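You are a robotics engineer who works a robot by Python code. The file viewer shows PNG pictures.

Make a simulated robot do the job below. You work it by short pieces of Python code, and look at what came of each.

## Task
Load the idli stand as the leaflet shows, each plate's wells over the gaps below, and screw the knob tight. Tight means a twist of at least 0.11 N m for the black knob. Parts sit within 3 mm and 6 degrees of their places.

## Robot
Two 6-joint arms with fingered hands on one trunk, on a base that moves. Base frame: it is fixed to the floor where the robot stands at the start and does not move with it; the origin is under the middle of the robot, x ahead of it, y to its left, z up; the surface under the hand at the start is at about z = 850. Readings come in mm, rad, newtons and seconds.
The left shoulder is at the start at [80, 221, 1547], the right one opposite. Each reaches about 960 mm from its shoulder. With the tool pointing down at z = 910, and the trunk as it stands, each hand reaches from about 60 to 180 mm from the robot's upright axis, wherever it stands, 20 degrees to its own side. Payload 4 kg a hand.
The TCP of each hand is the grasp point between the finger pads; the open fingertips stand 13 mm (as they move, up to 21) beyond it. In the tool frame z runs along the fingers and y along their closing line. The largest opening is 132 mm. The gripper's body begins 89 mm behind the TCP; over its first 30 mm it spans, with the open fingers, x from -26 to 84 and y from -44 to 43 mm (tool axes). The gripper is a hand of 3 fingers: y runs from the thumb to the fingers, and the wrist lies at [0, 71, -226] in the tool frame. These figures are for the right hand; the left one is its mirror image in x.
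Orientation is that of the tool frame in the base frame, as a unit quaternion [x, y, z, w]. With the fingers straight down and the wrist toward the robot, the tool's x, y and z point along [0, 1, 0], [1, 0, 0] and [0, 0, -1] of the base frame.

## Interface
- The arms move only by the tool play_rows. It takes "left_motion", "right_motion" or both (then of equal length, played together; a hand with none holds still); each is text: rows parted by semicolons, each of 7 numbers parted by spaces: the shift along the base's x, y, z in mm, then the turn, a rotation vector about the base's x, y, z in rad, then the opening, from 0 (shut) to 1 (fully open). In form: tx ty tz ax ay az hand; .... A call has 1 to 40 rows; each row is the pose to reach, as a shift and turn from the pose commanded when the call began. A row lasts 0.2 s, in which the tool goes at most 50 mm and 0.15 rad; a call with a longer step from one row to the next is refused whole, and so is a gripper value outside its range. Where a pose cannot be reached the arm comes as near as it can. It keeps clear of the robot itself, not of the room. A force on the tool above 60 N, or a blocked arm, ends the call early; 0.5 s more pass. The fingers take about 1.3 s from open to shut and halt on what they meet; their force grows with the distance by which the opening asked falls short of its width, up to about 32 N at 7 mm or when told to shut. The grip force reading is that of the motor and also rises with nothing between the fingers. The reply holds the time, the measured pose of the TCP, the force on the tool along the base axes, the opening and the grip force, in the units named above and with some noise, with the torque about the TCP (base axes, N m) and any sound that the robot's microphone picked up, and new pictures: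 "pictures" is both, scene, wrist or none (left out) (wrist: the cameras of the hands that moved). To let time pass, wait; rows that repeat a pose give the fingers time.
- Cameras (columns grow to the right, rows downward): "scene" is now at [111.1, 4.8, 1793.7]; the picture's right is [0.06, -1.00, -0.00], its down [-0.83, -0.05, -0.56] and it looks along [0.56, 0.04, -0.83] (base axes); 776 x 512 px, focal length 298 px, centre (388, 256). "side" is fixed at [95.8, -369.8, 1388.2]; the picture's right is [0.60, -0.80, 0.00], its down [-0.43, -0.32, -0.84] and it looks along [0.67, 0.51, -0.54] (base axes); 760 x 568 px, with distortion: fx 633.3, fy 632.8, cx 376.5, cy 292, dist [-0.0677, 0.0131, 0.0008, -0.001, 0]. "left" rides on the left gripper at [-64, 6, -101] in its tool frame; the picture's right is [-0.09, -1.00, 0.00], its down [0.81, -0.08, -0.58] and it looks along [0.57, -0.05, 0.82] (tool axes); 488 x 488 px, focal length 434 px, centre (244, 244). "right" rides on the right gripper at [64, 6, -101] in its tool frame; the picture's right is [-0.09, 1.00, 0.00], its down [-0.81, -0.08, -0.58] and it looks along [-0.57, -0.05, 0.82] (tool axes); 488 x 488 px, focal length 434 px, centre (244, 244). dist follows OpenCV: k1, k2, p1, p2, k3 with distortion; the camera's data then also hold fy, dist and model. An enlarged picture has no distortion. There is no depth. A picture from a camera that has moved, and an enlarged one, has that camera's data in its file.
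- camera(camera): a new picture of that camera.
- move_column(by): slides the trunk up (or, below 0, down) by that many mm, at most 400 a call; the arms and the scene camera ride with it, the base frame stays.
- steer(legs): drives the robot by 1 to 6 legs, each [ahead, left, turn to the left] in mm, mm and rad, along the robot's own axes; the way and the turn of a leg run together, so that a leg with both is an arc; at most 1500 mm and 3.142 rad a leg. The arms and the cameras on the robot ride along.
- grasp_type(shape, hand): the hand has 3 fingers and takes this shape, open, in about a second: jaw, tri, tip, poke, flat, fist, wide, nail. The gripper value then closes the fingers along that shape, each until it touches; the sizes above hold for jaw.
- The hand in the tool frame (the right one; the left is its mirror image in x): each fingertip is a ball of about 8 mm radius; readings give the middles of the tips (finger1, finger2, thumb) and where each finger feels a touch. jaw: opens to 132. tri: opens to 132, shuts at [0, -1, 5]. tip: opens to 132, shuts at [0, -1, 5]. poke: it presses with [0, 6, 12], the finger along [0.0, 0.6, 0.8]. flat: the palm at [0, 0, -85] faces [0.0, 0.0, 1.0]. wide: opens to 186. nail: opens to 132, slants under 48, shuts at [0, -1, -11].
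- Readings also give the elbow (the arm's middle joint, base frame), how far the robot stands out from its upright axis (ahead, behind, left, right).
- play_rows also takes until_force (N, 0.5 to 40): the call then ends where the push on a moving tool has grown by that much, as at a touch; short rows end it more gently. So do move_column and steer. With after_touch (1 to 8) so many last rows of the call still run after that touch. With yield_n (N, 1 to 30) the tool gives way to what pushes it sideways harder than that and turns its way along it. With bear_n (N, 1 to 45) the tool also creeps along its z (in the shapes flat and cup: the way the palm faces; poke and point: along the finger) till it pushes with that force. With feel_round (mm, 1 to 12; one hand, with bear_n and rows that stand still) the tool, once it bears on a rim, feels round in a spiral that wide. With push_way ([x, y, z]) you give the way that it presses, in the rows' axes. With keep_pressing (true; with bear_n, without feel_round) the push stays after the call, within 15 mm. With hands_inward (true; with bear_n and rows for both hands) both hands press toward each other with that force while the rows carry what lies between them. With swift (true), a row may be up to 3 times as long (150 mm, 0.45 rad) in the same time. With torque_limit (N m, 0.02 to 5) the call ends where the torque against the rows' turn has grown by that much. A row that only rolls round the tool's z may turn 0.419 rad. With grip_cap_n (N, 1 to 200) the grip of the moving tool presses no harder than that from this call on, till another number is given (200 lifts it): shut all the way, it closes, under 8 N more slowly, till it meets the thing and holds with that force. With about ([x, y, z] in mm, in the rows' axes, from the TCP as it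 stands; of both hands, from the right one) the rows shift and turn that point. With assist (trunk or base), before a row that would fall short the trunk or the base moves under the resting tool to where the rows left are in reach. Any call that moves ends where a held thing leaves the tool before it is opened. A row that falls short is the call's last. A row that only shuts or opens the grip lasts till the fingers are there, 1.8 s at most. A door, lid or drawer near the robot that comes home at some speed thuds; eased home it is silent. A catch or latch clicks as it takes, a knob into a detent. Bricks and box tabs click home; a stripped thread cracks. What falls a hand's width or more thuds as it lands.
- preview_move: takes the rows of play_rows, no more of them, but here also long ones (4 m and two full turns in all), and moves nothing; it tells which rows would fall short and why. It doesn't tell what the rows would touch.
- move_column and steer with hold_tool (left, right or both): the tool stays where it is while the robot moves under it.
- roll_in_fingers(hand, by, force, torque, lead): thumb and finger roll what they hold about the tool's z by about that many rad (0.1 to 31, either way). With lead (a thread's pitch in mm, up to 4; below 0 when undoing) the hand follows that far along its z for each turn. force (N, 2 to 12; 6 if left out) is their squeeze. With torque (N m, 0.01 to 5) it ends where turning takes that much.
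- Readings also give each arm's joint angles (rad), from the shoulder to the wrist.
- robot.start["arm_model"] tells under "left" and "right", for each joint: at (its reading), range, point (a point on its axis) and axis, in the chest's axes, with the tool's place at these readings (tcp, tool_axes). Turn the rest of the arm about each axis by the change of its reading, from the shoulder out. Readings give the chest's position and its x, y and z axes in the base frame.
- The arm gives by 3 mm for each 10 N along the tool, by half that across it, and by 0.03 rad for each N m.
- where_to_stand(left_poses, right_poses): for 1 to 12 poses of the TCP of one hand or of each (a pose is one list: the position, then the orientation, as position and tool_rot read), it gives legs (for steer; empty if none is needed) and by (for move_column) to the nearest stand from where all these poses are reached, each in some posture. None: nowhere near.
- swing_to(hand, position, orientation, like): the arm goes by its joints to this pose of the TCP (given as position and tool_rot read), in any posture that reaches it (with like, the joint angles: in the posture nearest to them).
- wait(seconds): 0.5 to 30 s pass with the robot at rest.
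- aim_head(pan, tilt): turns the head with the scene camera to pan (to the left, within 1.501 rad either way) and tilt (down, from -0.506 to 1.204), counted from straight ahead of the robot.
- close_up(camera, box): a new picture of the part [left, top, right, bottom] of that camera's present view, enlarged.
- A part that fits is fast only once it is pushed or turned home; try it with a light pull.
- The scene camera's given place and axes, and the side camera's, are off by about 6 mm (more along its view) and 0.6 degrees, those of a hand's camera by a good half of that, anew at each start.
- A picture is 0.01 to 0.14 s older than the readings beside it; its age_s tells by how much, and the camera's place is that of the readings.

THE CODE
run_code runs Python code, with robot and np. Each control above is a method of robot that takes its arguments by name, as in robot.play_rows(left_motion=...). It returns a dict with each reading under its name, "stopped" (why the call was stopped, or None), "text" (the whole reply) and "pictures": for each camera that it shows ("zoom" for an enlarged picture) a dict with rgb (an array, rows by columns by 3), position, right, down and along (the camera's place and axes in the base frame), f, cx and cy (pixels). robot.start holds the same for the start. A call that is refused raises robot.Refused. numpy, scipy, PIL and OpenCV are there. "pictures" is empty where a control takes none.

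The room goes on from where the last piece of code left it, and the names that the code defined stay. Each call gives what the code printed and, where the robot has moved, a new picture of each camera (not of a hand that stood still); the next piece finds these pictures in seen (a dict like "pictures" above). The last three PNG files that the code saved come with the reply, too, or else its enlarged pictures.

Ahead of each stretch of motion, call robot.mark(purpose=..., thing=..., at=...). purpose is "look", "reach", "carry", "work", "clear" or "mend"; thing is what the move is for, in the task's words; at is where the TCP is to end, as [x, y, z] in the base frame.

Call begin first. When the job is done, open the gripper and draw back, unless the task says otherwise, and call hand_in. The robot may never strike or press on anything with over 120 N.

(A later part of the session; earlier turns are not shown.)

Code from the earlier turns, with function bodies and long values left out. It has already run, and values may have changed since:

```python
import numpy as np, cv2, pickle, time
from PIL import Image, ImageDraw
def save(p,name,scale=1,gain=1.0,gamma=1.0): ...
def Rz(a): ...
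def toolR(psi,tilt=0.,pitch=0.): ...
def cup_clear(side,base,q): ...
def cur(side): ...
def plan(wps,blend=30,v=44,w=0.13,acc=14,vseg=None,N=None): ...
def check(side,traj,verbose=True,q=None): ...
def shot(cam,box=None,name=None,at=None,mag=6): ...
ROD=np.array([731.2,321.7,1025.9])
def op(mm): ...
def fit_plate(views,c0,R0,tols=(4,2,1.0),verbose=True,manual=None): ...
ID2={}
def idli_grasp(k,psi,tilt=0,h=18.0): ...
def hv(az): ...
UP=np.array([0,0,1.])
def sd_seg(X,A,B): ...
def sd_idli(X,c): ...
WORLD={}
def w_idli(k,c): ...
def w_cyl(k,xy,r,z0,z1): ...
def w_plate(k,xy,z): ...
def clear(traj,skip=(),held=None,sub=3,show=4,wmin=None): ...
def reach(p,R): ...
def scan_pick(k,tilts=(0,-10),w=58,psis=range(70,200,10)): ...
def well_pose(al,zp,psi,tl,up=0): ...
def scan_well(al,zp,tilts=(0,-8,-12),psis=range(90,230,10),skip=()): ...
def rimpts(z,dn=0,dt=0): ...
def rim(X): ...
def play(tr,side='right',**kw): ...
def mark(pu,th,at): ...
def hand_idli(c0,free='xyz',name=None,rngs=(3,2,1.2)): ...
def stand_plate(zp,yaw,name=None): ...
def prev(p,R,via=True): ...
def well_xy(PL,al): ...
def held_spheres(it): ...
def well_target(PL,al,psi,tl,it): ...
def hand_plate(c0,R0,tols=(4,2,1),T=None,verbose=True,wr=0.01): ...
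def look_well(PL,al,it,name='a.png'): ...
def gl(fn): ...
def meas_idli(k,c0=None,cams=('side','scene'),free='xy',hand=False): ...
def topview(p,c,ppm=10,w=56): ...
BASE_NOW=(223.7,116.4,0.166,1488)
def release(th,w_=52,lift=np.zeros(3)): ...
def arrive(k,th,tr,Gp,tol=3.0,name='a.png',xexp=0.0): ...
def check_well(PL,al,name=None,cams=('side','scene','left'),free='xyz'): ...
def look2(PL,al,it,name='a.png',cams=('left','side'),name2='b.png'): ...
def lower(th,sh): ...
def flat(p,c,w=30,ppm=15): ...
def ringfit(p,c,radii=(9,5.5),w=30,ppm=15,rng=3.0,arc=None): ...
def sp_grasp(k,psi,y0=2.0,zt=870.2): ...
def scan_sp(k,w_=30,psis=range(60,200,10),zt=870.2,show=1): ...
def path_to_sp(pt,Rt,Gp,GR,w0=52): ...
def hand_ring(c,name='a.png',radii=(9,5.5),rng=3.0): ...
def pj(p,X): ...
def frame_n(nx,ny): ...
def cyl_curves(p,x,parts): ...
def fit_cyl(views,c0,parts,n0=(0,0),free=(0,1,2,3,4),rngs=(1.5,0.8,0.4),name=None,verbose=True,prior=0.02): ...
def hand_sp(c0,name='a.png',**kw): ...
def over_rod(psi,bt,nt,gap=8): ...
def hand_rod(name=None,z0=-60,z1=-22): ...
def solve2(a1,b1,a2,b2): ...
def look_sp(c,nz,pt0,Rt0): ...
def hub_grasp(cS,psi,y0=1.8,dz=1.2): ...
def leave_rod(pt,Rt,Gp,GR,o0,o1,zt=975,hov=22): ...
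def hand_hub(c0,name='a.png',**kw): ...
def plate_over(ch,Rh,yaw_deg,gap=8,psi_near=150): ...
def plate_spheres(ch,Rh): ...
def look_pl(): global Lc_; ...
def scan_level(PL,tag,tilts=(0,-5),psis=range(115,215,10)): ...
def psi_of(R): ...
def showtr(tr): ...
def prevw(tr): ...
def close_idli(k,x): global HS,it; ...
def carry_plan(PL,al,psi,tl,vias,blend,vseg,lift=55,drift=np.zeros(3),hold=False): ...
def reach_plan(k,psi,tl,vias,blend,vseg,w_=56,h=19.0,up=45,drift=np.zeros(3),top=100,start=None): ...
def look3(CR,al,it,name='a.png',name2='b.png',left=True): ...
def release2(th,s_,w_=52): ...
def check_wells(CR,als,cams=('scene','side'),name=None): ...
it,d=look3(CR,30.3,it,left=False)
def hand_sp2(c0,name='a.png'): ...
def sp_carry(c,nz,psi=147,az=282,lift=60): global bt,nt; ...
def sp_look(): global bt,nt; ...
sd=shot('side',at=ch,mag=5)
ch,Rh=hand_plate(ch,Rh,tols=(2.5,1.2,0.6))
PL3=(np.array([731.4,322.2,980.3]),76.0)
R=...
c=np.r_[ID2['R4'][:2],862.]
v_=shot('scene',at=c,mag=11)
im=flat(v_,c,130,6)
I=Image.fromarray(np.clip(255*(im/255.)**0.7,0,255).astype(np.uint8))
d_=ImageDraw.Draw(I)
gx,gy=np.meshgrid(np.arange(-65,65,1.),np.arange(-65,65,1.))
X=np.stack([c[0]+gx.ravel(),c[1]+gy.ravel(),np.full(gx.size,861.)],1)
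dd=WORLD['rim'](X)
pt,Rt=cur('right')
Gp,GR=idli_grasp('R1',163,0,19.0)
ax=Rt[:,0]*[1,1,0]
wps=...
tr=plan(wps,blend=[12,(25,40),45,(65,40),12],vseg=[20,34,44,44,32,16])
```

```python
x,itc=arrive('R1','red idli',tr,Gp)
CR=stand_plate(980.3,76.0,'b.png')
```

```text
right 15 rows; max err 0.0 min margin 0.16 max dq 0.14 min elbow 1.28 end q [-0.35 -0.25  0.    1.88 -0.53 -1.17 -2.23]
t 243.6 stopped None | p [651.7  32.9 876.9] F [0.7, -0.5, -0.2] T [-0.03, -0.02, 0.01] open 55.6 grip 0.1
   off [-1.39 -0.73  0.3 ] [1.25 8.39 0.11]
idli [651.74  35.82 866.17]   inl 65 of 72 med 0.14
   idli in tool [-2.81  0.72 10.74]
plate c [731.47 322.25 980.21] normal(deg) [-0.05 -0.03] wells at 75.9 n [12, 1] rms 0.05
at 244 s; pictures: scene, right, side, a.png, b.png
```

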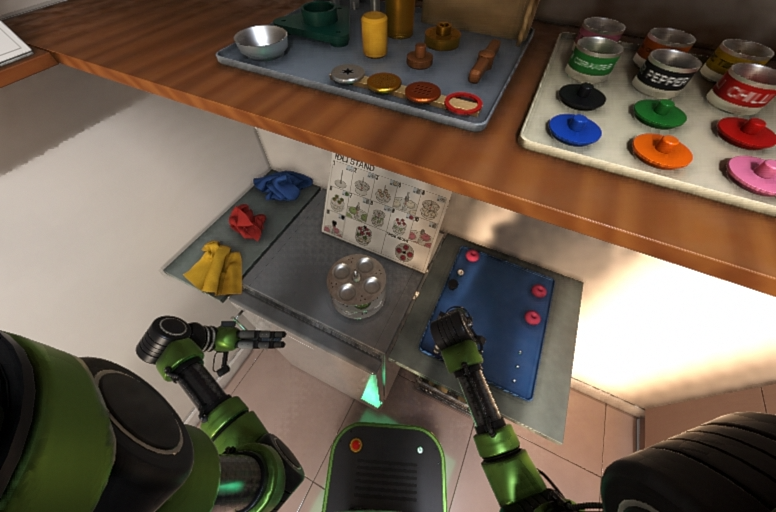

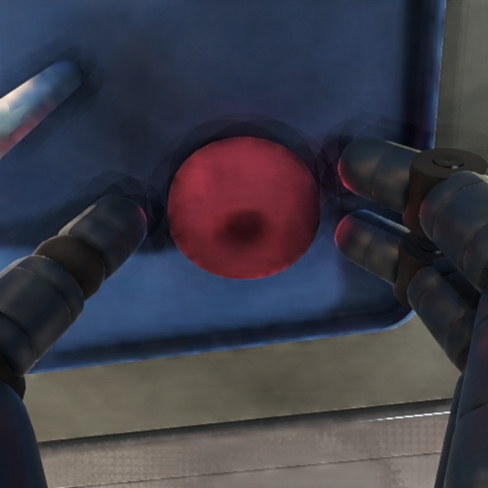

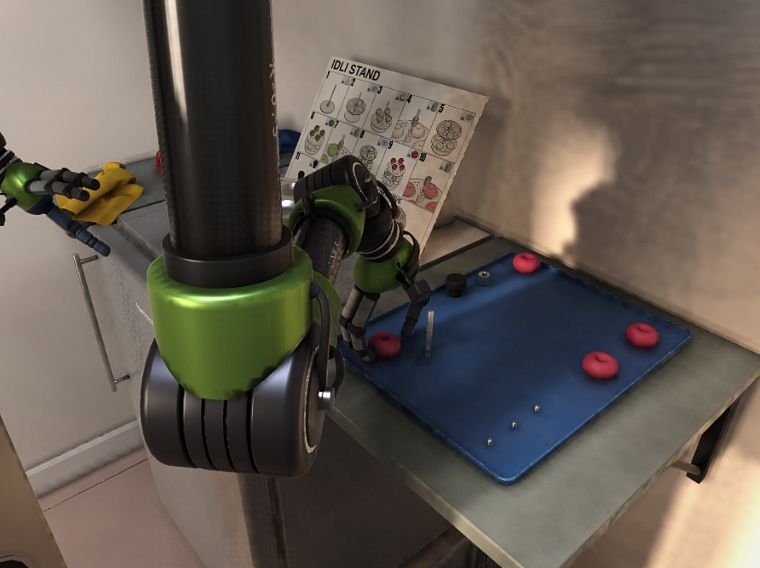

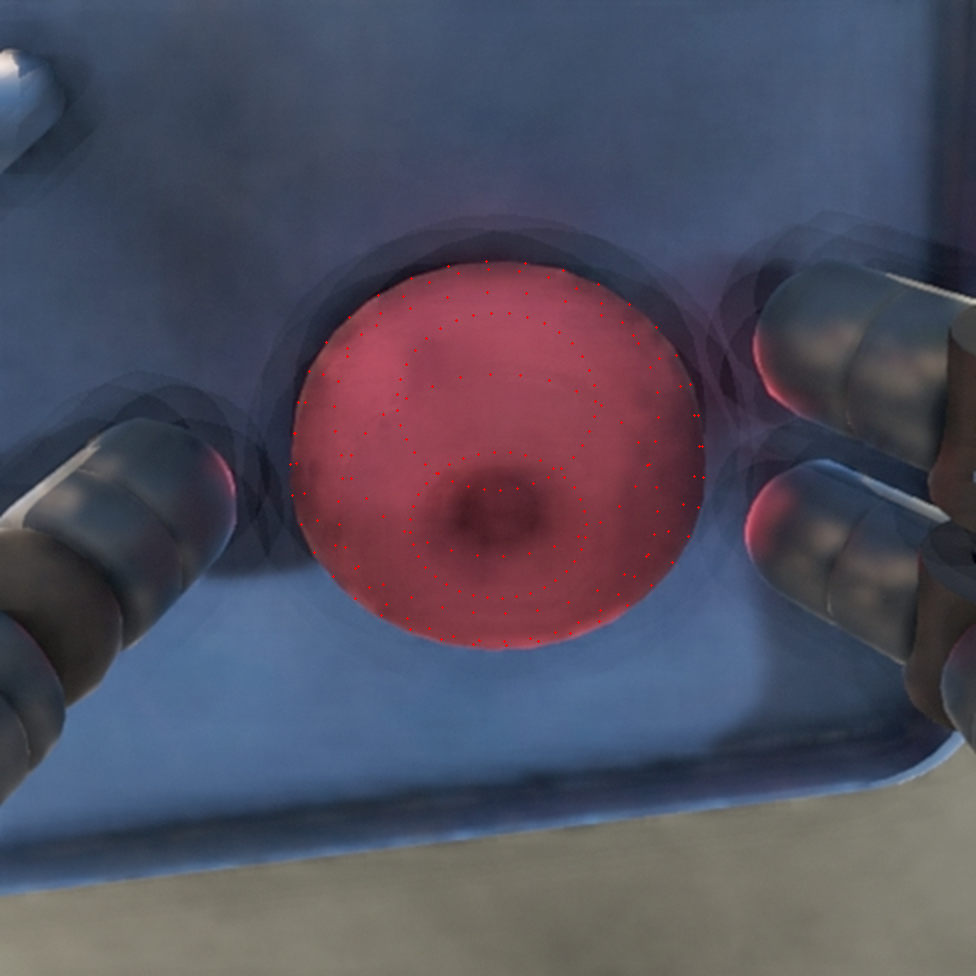

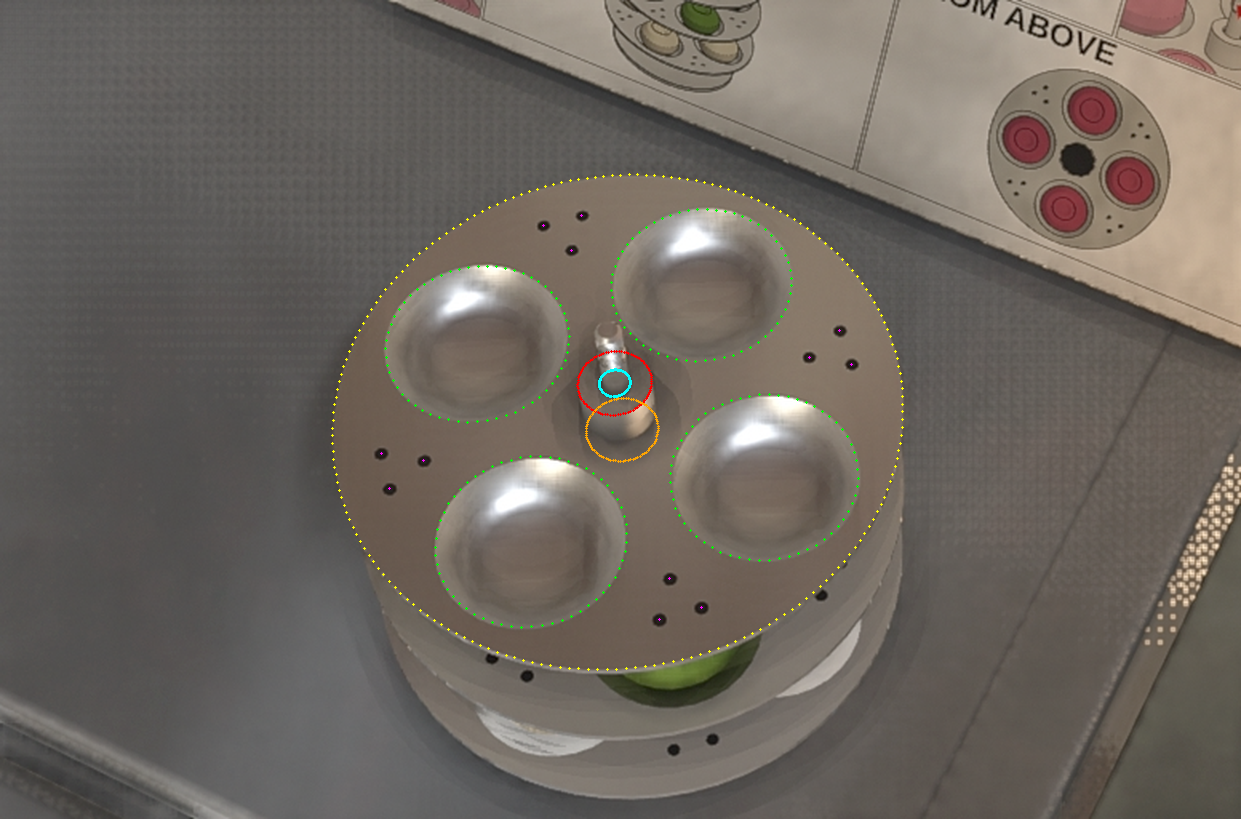

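```python
PL3=(CR[0].copy(),75.95)
r=close_idli('R1',x)
w0=well_xy(PL3,166)
tr,Tp=carry_plan(PL3,166,204,0,[((640,190,1030),186),(np.r_[w0[:2],1052]+hv(200)*48,202)],[(30,60),60,(60,25),10],[32,44,40,26,14],lift=62,hold=r['right_grip_force']<2.5); showtr(tr); prevw(tr)
```

```text
idli [651.58  35.48 867.05]   inl 71 of 72 med 0.06
   idli in tool [-2.44  0.78  9.86]
t 244.7 stopped None | p [653.7  35.  876.9] F [0.5, -0.4, 1.1] T [-0.02, -0.02, -0.01] open 36.6 grip 3.6
    right_touch: [[8.7, 20.9, 6.0], [-8.3, 20.3, 5.9], [1.3, -21.4, 5.5]]
idli [653.15  35.72 866.5 ]   inl 63 of 72 med 0.07
   idli in tool [-0.54  0.65 10.4 ]
   clear: P3-held 3.8 @12.0; P3hub-held 15.8 @12.0; rod-th 18.0 @12.0; S2-held 30.4 @12.0; I2b-held 38.3 @12.0
   clear: tall-th 26.9 @0.0; rim-f1 30.9 @0.0; knob-th 121.7 @0.0
right 15 rows; max err 0.0 min margin 0.36 max dq 0.08 min elbow 1.61 end q [-0.78  0.33  0.    1.61 -0.34 -1.32 -2.63]
[653.7   35.   885.45] 163 0
[653.7  35.  907.1] 163 0
[653.    42.89 932.41] 164 0
[650.96  66.01 955.61] 168 0
[647.84 101.35 977.9 ] 173 0
[644.59 138.1  999.5 ] 178 0
[ 641.75  176.08 1018.71] 184 0
[ 639.92  212.87 1031.83] 189 0
[ 638.85  250.73 1040.43] 194 0
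[ 639.76  288.18 1045.77] 198 0
[ 646.74  314.86 1045.29] 202 0
[ 660.14  326.41 1038.07] 203 0
[ 677.22  332.74 1027.42] 204 0
[ 683.6   335.1  1015.97] 204 0
[ 683.73  335.15 1007.51] 204 0
every row is in reach
at 245 s; pictures: scene, right, side, 1114_zoom.png, 1116_zoom.png
```

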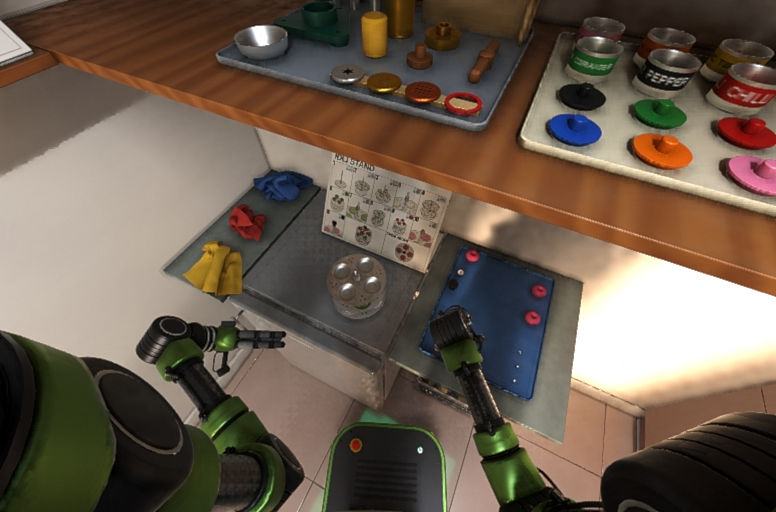

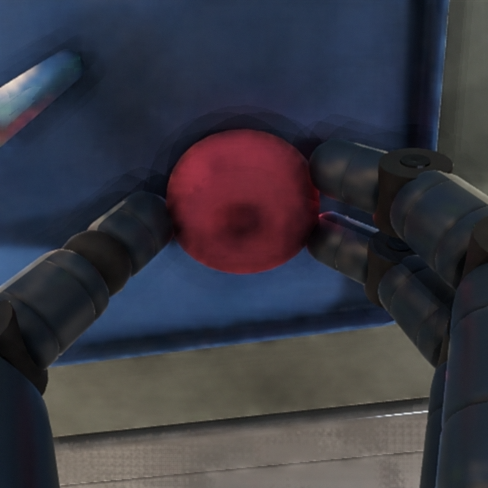

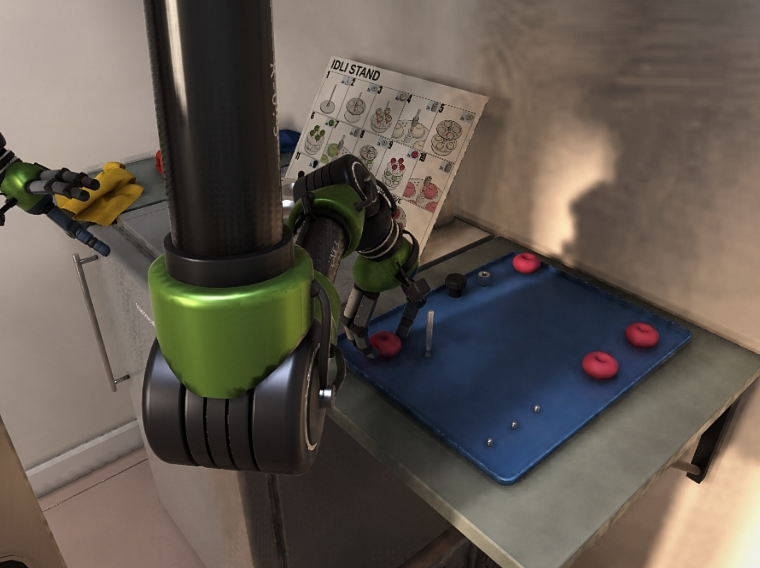

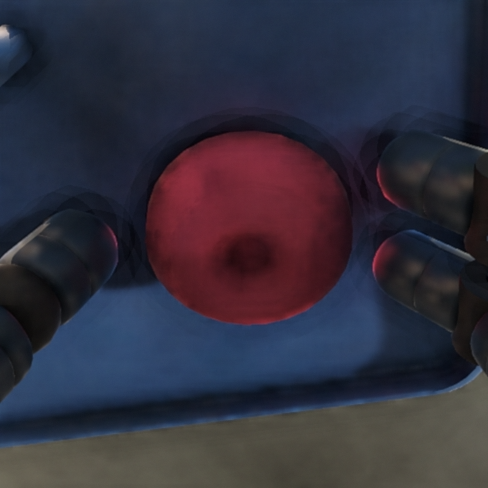

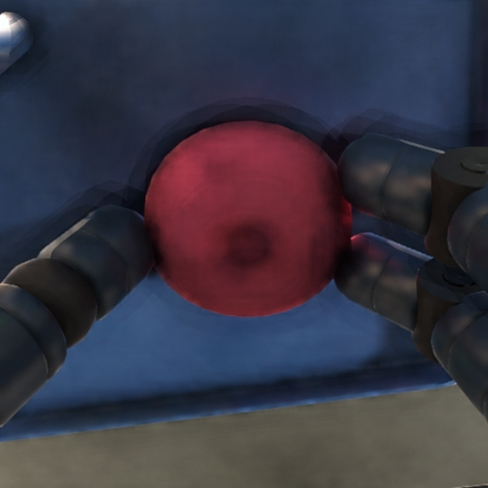

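```python
mark('carry','red idli',Tp)
r=play(tr)
it,d=look3(CR,166,it)
```

```text
right 15 rows; max err 0.0 min margin 0.36 max dq 0.08 min elbow 1.61 end q [-0.78  0.33  0.    1.61 -0.34 -1.32 -2.63]
t 248.2 stopped None | p [ 683.4  335.5 1007.1] F [-0.3, -0.2, -0.3] T [-0.02, -0.02, 0.0] open 36.9 grip 3.3
    right_touch: [[9.0, 21.6, 6.0], [-8.2, 21.6, 6.5], [0.9, -20.1, 5.0]]
   off [-0.33  0.35 -0.41] [ 0.09 -7.21 -1.34]
idli [682.2  335.87 996.53]   inl 59 of 72 med 0.12
   idli in tool [-0.85  1.02 10.57]
plate c [730.66 323.36 980.66] normal(deg) [-0.04 -0.  ] wells at 75.8 n [0, 3, 3, 0, 3] rms 0.01
   hand: well - idli [ -0.31  -0.21 -15.9 ] tcp over well rim 26.5
   by reading [  0.48  -1.4  -16.35]
   3 cams [ -1.42   0.67 -18.02]
at 248 s; pictures: scene, right, side, a.png, b.png
```

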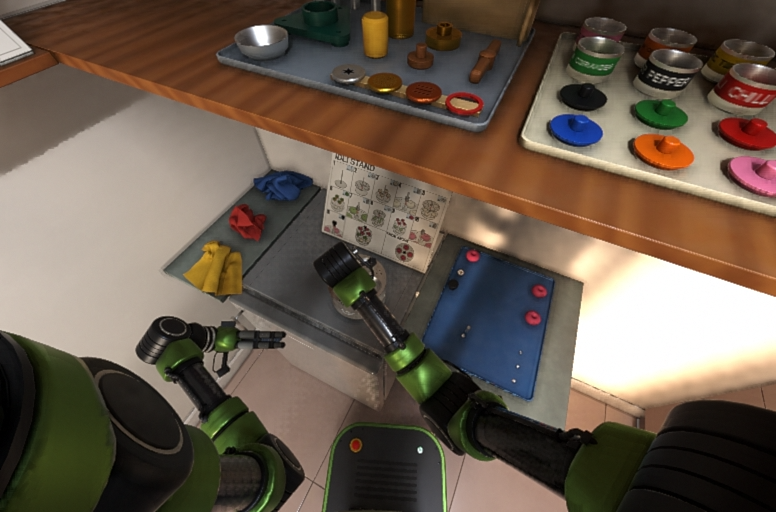

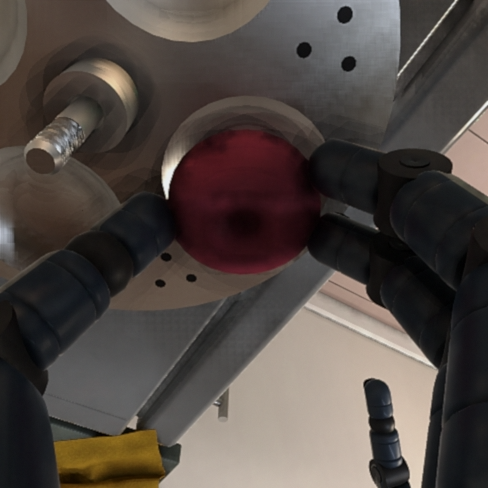

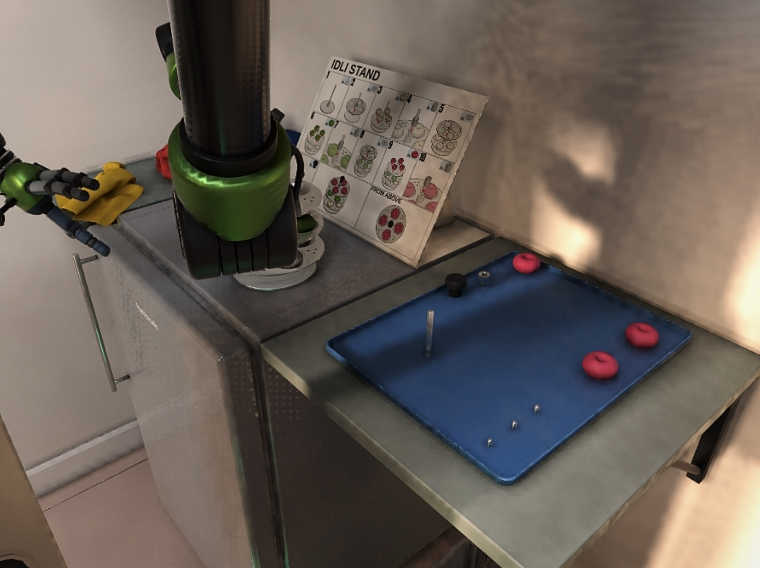

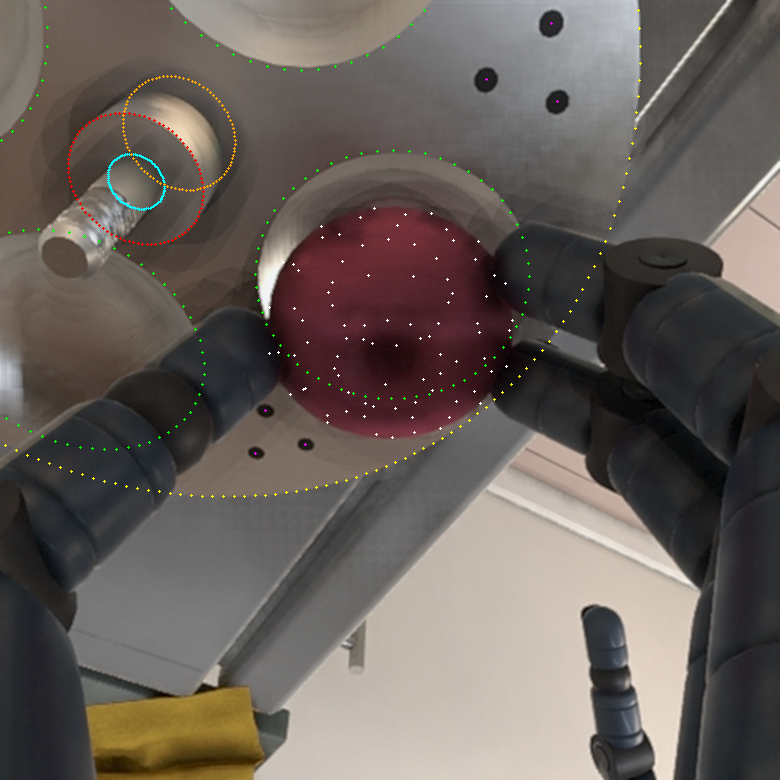

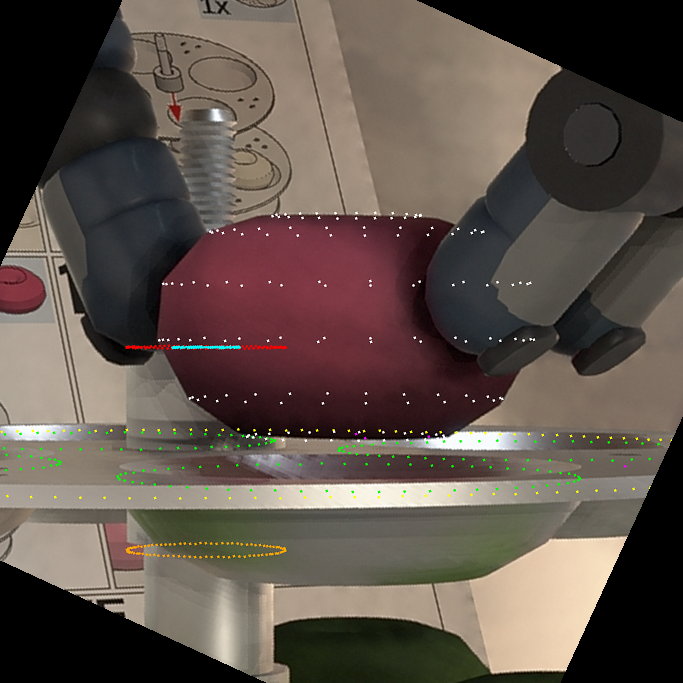

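```python
r=lower('red idli',[-0.3,-0.1,-9.9])
it,d=look3(CR,166,it,left=False)
w_idli('I3a',well_xy(PL3,166)+UP*2.6)
tr,Gp=reach_plan('R4',98,-12,[((705,235,1060),182,-3),((850,90,1010),128,-12)],[(20,30),(45,50),70,(70,32),12],[26,40,44,44,32,16],up=62,drift=hv(200)*10,top=75,h=19.4); showtr(tr)
```

```text
t 249.2 stopped None | p [683.2 334.3 995.9] F [-0.3, -0.1, -0.4] T [0.01, -0.02, -0.01] open 36.9 grip 3.8
    right_touch: [[9.0, 22.5, 6.3], [-7.9, 21.0, 6.9], [1.7, -20.3, 4.6]]
idli [682.13 334.48 985.71]   inl 49 of 72 med 0.11
   idli in tool [-0.63  0.97 10.18]
plate c [731.02 322.32 979.61] normal(deg) [-0.04 -0.03] wells at 76.0 n [0, 3, 3, 0, 3] rms 0.01
   hand: well - idli [ 0.09  0.01 -6.13] tcp over well rim 16.3
   by reading [ 0.54 -0.02 -5.53]
   clear: I3a-thtip 8.2 @0.0; P3hub-thtip 12.2 @0.0; rod-th 17.2 @0.0; S2-thnail 28.3 @0.0; I2b-thnail 39.3 @0.0
   clear: rim-f2nail 4.1 @4.0; R4-f1tip 6.3 @4.0; leaflet-wrist 34.6 @4.0; spA-f1 45.1 @4.0
right 23 rows; max err 0.0 min margin 0.34 max dq 0.19 min elbow 0.40 end q [-0.05  0.8   0.    0.4  -0.78 -1.19 -1.12]
every row is in reach
[ 681.94  333.84 1004.19] 204 52
[ 678.8   332.7  1024.94] 204 52
[ 676.07  330.13 1045.99] 204 52
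[ 678.74  316.58 1056.56] 201 52
[ 686.29  292.51 1058.74] 195 53
[ 696.57  263.08 1059.  ] 188 53
[ 709.88  237.47 1056.85] 181 54
[ 726.48  214.67 1052.37] 174 54
[ 746.43  193.57 1045.71] 167 54
[ 766.87  173.13 1038.66] 159 54
[ 787.32  152.68 1031.62] 151 54
[ 807.83  132.19 1024.52] 144 54
[ 829.75  110.66 1016.51] 136 54
[ 854.04   87.41 1006.97] 128 54
[881.52  61.83 995.34] 121 55
[911.24  34.95 981.86] 113 55
[940.87   8.32 967.75] 106 56
[964.24 -12.68 952.07] 101 56
[975.78 -23.05 935.38] 98 56
[976.44 -23.65 916.93] 98 56
[976.44 -23.65 900.66] 98 56
[976.44 -23.65 885.29] 98 56
[976.44 -23.65 876.9 ] 98 56
at 249 s; pictures: scene, right, side, a.png
```

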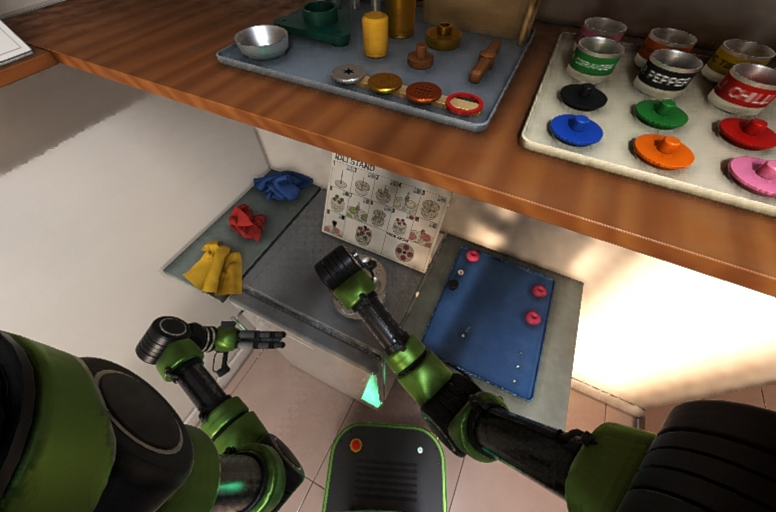

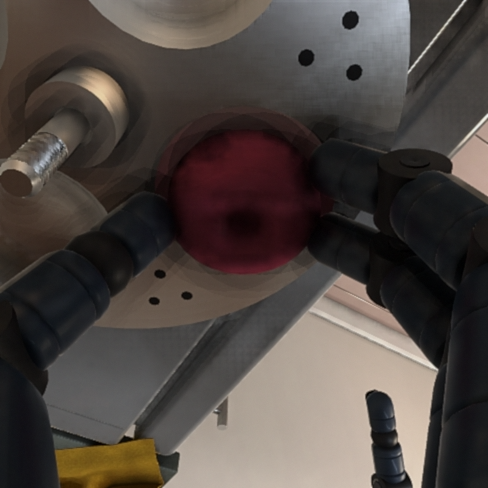

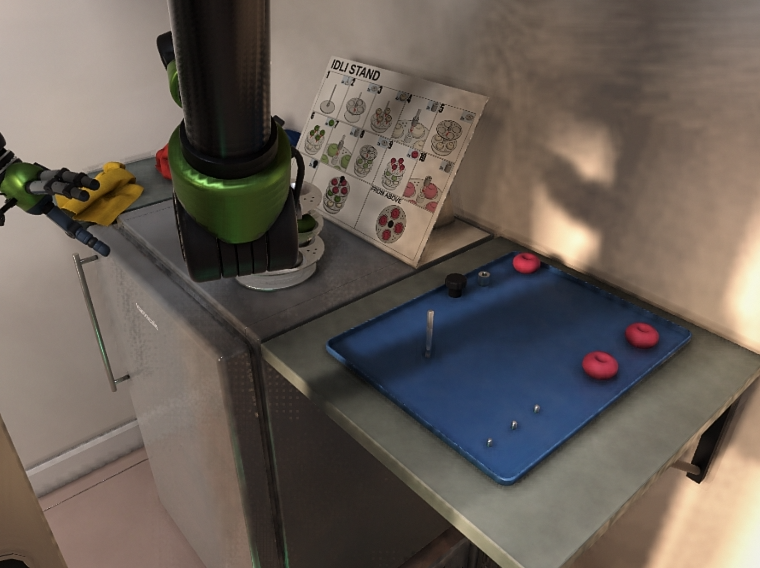

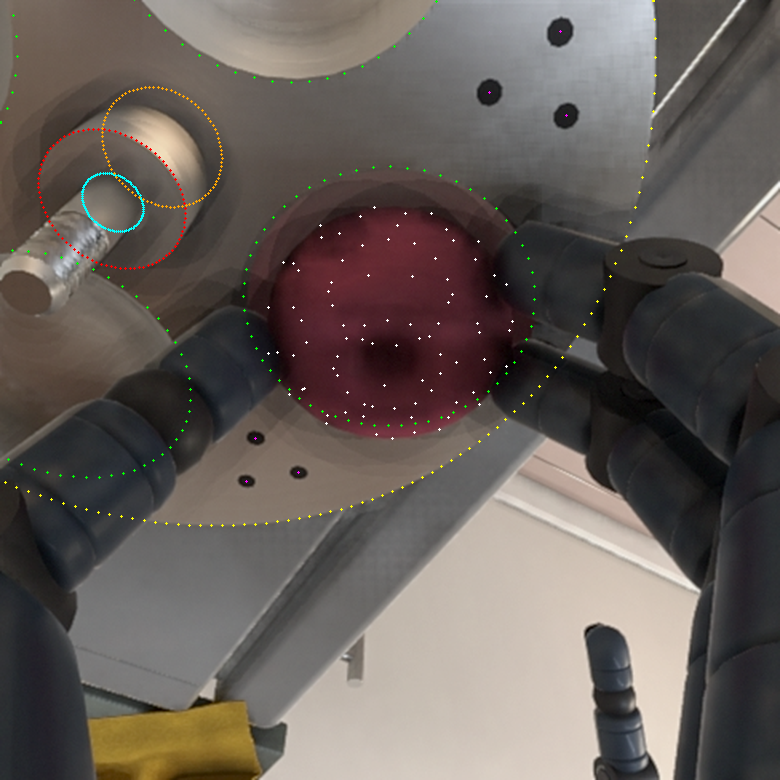

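```python
print('cupboard',[round(float(cup_clear('right',BASE_NOW,reach(p,R)[1]))) for p,R,o in (tr[12],tr[16],tr[18],tr[-1])])
r=release('red idli',52)
x,itc=arrive('R4','red idli',tr,Gp)
CR=stand_plate(980.3,76.0,'b.png')
check_wells(CR,(166,))
```

```text
cupboard [116, 109, 100, 92]
t 250.4 stopped None | p [683.3 334.3 996.1] F [-0.2, -0.5, 0.1] T [-0.01, -0.01, 0.01] open 51.2 grip 0.1
    left_mean force: [0.02, -0.28, -0.11]
    right_mean force: [-0.12, -0.09, -0.16]
right 23 rows; max err 0.0 min margin 0.34 max dq 0.19 min elbow 0.39 end q [-0.05  0.8   0.    0.39 -0.78 -1.19 -1.12]
t 256.4 stopped None | p [976.  -23.6 878.9] F [0.2, 0.4, 0.2] T [0.03, 0.02, 0.02] open 55.1 grip 0.0
   off [-0.44  0.05  2.  ] [ 1.45 -5.35  3.35]
idli [978.2  -22.1  866.07]   inl 42 of 72 med 0.23
   idli in tool [ 0.4   1.17 13.04]
plate c [731.17 322.33 980.4 ] normal(deg) [-0.8   0.21] wells at 75.9 n [12, 11] rms 0.05
  well 166: off [ 0.11 -0.45  0.08] tilt [-1.08  0.2 ]
at 256 s; pictures: scene, right, side, a.png, b.png
```

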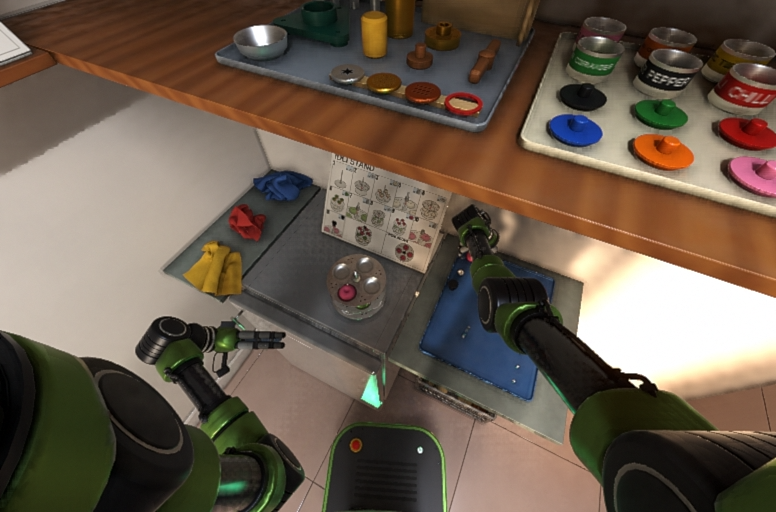

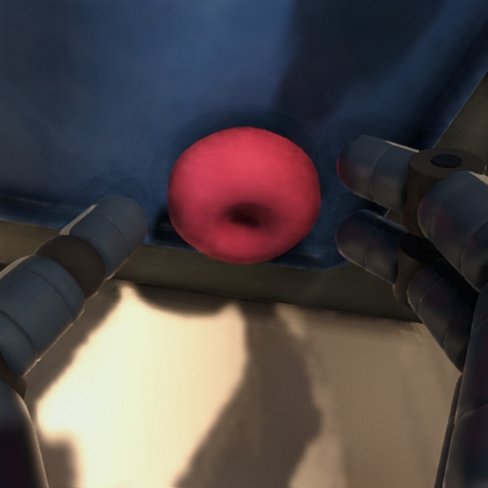

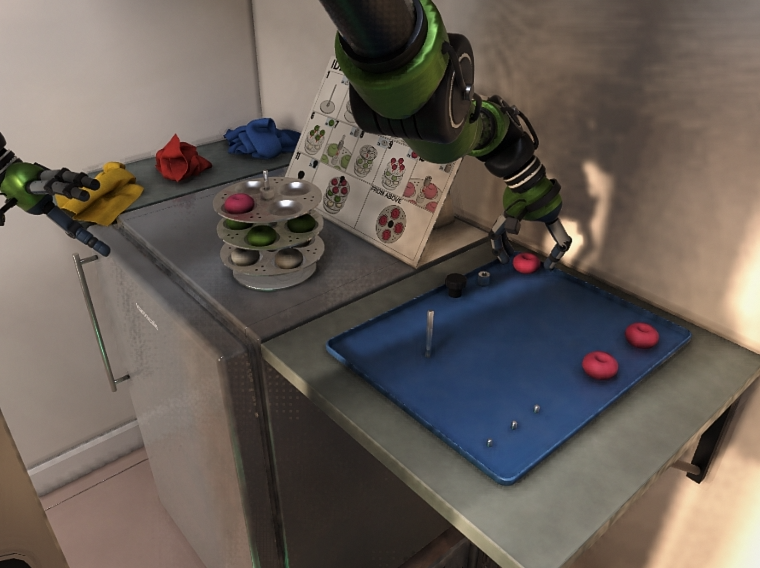

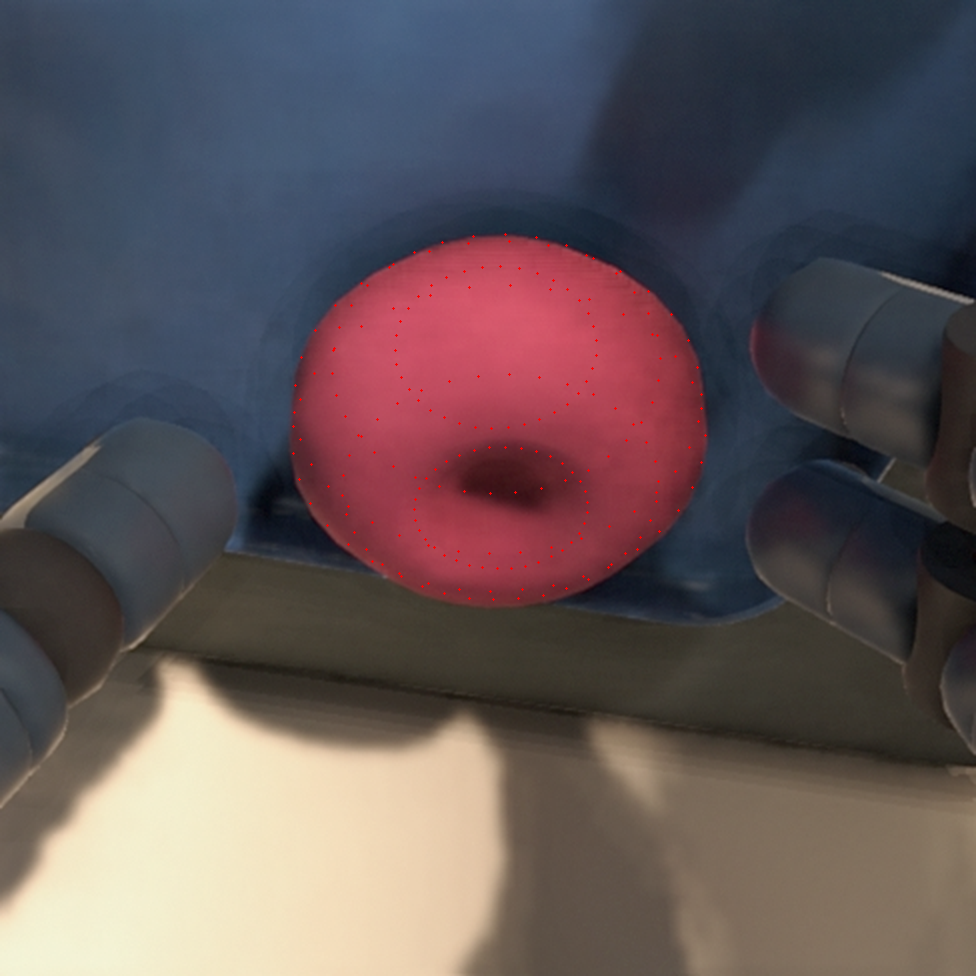

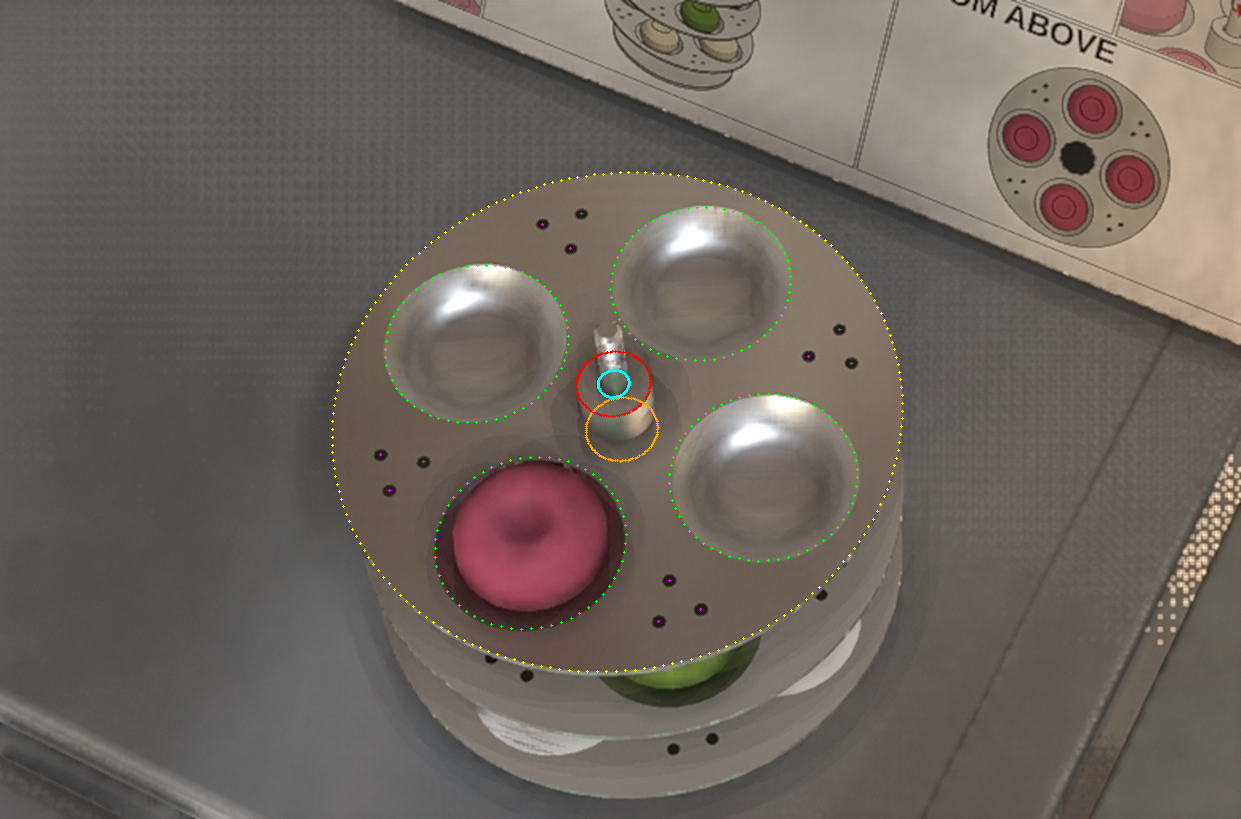

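```python
import inspect
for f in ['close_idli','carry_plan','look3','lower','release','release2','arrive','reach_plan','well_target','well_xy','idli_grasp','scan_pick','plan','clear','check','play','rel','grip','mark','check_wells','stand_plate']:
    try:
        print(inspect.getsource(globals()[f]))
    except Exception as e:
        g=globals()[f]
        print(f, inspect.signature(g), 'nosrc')
print(list(WORLD.keys()))
print(cur('right'))
```

```text
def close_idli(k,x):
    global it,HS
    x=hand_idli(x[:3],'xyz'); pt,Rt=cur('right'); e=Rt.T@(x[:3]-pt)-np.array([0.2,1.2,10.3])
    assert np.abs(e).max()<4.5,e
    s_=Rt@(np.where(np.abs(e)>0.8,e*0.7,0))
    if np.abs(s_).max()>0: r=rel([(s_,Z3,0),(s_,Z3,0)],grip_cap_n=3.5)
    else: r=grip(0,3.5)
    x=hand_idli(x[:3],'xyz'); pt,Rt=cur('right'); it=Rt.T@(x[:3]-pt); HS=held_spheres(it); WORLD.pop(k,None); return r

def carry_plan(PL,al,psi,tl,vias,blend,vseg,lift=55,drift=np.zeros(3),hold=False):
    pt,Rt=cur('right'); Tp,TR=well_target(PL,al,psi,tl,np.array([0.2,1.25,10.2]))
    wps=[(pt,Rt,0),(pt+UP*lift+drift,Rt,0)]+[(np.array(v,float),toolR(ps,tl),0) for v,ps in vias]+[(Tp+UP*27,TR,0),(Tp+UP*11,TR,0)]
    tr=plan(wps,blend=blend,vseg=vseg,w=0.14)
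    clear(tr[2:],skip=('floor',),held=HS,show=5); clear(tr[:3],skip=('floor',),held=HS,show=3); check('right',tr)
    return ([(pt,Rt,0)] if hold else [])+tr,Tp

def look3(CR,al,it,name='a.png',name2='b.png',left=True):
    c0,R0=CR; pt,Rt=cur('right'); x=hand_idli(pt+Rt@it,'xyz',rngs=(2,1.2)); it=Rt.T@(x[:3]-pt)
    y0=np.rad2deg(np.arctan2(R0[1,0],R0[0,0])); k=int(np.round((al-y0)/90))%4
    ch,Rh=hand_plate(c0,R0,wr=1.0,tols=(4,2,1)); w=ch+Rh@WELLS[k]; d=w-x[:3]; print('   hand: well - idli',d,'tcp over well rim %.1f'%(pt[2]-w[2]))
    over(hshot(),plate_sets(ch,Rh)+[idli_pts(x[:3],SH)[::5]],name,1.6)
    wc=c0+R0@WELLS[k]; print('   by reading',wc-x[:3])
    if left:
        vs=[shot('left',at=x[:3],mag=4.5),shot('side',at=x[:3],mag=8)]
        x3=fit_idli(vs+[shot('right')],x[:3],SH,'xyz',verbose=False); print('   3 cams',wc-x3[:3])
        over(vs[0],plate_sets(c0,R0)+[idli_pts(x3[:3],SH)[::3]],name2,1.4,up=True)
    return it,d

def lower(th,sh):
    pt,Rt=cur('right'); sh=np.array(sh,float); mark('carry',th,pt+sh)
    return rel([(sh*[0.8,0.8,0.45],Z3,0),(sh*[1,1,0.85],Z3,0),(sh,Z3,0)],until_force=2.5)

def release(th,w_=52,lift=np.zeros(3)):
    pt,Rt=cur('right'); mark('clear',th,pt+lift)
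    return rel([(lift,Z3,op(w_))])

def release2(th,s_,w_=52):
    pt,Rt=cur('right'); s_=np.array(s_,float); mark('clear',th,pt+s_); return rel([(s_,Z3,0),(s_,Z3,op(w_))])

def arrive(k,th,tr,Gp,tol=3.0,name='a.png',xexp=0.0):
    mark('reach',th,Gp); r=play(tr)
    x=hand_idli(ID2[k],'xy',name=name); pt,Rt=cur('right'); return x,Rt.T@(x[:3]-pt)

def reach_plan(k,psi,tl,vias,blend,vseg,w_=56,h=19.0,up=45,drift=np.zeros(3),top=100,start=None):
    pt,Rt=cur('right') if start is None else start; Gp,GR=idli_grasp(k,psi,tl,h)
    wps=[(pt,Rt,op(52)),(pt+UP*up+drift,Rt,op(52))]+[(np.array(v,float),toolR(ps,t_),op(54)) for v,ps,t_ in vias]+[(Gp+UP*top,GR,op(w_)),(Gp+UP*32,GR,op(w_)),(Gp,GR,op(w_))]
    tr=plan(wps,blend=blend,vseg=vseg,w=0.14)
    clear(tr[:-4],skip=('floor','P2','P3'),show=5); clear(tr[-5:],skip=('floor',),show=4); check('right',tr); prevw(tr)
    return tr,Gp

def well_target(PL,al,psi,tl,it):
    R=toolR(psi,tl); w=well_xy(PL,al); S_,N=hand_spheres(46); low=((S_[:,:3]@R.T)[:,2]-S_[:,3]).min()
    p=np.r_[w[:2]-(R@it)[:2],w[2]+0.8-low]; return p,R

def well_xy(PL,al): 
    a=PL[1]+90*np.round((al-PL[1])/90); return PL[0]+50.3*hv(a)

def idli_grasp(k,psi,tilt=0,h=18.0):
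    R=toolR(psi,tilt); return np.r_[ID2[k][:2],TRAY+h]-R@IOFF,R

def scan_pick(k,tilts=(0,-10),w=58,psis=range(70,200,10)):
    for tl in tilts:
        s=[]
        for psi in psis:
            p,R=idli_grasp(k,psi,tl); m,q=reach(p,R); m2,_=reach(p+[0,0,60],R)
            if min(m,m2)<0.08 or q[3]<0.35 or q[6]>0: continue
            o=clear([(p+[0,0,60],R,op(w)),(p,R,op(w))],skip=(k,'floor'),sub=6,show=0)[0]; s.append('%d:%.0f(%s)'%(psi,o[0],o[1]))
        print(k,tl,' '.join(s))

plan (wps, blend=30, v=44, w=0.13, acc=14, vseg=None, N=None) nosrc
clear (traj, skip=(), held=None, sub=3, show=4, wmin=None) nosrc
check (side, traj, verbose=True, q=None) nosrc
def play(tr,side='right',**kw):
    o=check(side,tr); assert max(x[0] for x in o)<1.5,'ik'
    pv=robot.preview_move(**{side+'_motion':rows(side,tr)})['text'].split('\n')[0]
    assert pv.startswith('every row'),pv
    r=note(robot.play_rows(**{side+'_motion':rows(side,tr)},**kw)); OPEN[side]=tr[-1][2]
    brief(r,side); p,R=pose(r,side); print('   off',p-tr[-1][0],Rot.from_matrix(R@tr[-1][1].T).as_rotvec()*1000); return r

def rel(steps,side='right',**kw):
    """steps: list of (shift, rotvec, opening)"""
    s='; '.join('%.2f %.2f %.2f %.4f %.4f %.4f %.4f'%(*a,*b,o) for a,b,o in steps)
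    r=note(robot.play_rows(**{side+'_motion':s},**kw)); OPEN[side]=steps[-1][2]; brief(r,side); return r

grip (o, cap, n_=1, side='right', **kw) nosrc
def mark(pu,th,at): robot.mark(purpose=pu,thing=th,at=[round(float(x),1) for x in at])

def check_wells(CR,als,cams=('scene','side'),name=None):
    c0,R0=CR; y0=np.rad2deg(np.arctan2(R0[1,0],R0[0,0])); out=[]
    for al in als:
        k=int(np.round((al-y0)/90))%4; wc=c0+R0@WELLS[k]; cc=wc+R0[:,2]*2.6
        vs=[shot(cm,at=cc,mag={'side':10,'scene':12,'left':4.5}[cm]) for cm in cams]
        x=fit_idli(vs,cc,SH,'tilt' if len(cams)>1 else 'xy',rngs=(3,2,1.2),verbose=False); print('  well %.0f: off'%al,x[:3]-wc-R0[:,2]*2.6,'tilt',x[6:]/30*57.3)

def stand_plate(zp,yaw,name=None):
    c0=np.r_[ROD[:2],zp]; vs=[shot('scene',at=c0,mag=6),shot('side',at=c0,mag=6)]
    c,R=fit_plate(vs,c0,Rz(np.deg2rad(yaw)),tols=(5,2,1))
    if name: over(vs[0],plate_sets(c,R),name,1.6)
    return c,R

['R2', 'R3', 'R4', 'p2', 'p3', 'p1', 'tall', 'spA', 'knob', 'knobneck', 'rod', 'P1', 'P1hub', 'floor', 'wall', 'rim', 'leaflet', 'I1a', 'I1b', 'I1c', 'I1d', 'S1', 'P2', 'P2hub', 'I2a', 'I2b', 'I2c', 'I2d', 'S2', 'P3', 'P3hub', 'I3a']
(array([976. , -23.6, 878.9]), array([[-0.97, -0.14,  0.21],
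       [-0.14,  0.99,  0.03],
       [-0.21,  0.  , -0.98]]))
at 256 s; pictures: none, as the robot has not moved
```

```python
mark('reach','red idli',cur('right')[0])
r=close_idli('R4',x)
print(it, r['right_grip_force'])
print(WORLD['I3a'], WORLD['leaflet'])
Tp,TR=well_target(PL3,346,113,-12,np.array([0.2,1.25,10.2])); print(Tp, well_xy(PL3,346))
for dz in (0,11,27,40,60):
    print(dz,[ (ps,round(reach(Tp+UP*dz,toolR(ps,-12))[0],2)) for ps in (105,110,113,118,125,135)])
```

```text
idli [977.18 -22.26 867.82]   inl 72 of 72 med 0.10
   idli in tool [ 1.03  1.15 11.11]
t 257.8 stopped None | p [974.9 -23.9 876.7] F [0.5, 0.4, -0.2] T [0.01, 0.0, -0.01] open 38.9 grip 3.8
    right_touch: [[7.9, 20.5, 6.0], [-8.7, 21.1, 7.6], [-1.1, -21.7, 3.3]]
idli [976.93 -23.01 867.22]   inl 53 of 72 med 0.13
   idli in tool [-0.07  0.59  9.71]
[-0.07  0.59  9.71] 3.8
<function w_idli.<locals>.<lambda> at 0x7fa8e61076a0> <function <lambda> at 0x7fa8e6208fe0>
[778.98 308.13 998.37] [780.26 310.04 980.21]
0 [(105, np.float64(0.07)), (110, np.float64(0.11)), (113, np.float64(0.14)), (118, np.float64(0.19)), (125, np.float64(0.26)), (135, np.float64(0.36))]
11 [(105, np.float64(0.05)), (110, np.float64(0.09)), (113, np.float64(0.12)), (118, np.float64(0.17)), (125, np.float64(0.24)), (135, np.float64(0.34))]
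27 [(105, np.float64(0.01)), (110, np.float64(0.06)), (113, np.float64(0.09)), (118, np.float64(0.14)), (125, np.float64(0.21)), (135, np.float64(0.31))]
40 [(105, -1), (110, np.float64(0.04)), (113, np.float64(0.06)), (118, np.float64(0.11)), (125, np.float64(0.18)), (135, np.float64(0.28))]
60 [(105, -1), (110, np.float64(0.0)), (113, np.float64(0.03)), (118, np.float64(0.08)), (125, np.float64(0.14)), (135, np.float64(0.24))]
at 258 s; pictures: scene, right, side, 1157_zoom.png, 1159_zoom.png
```

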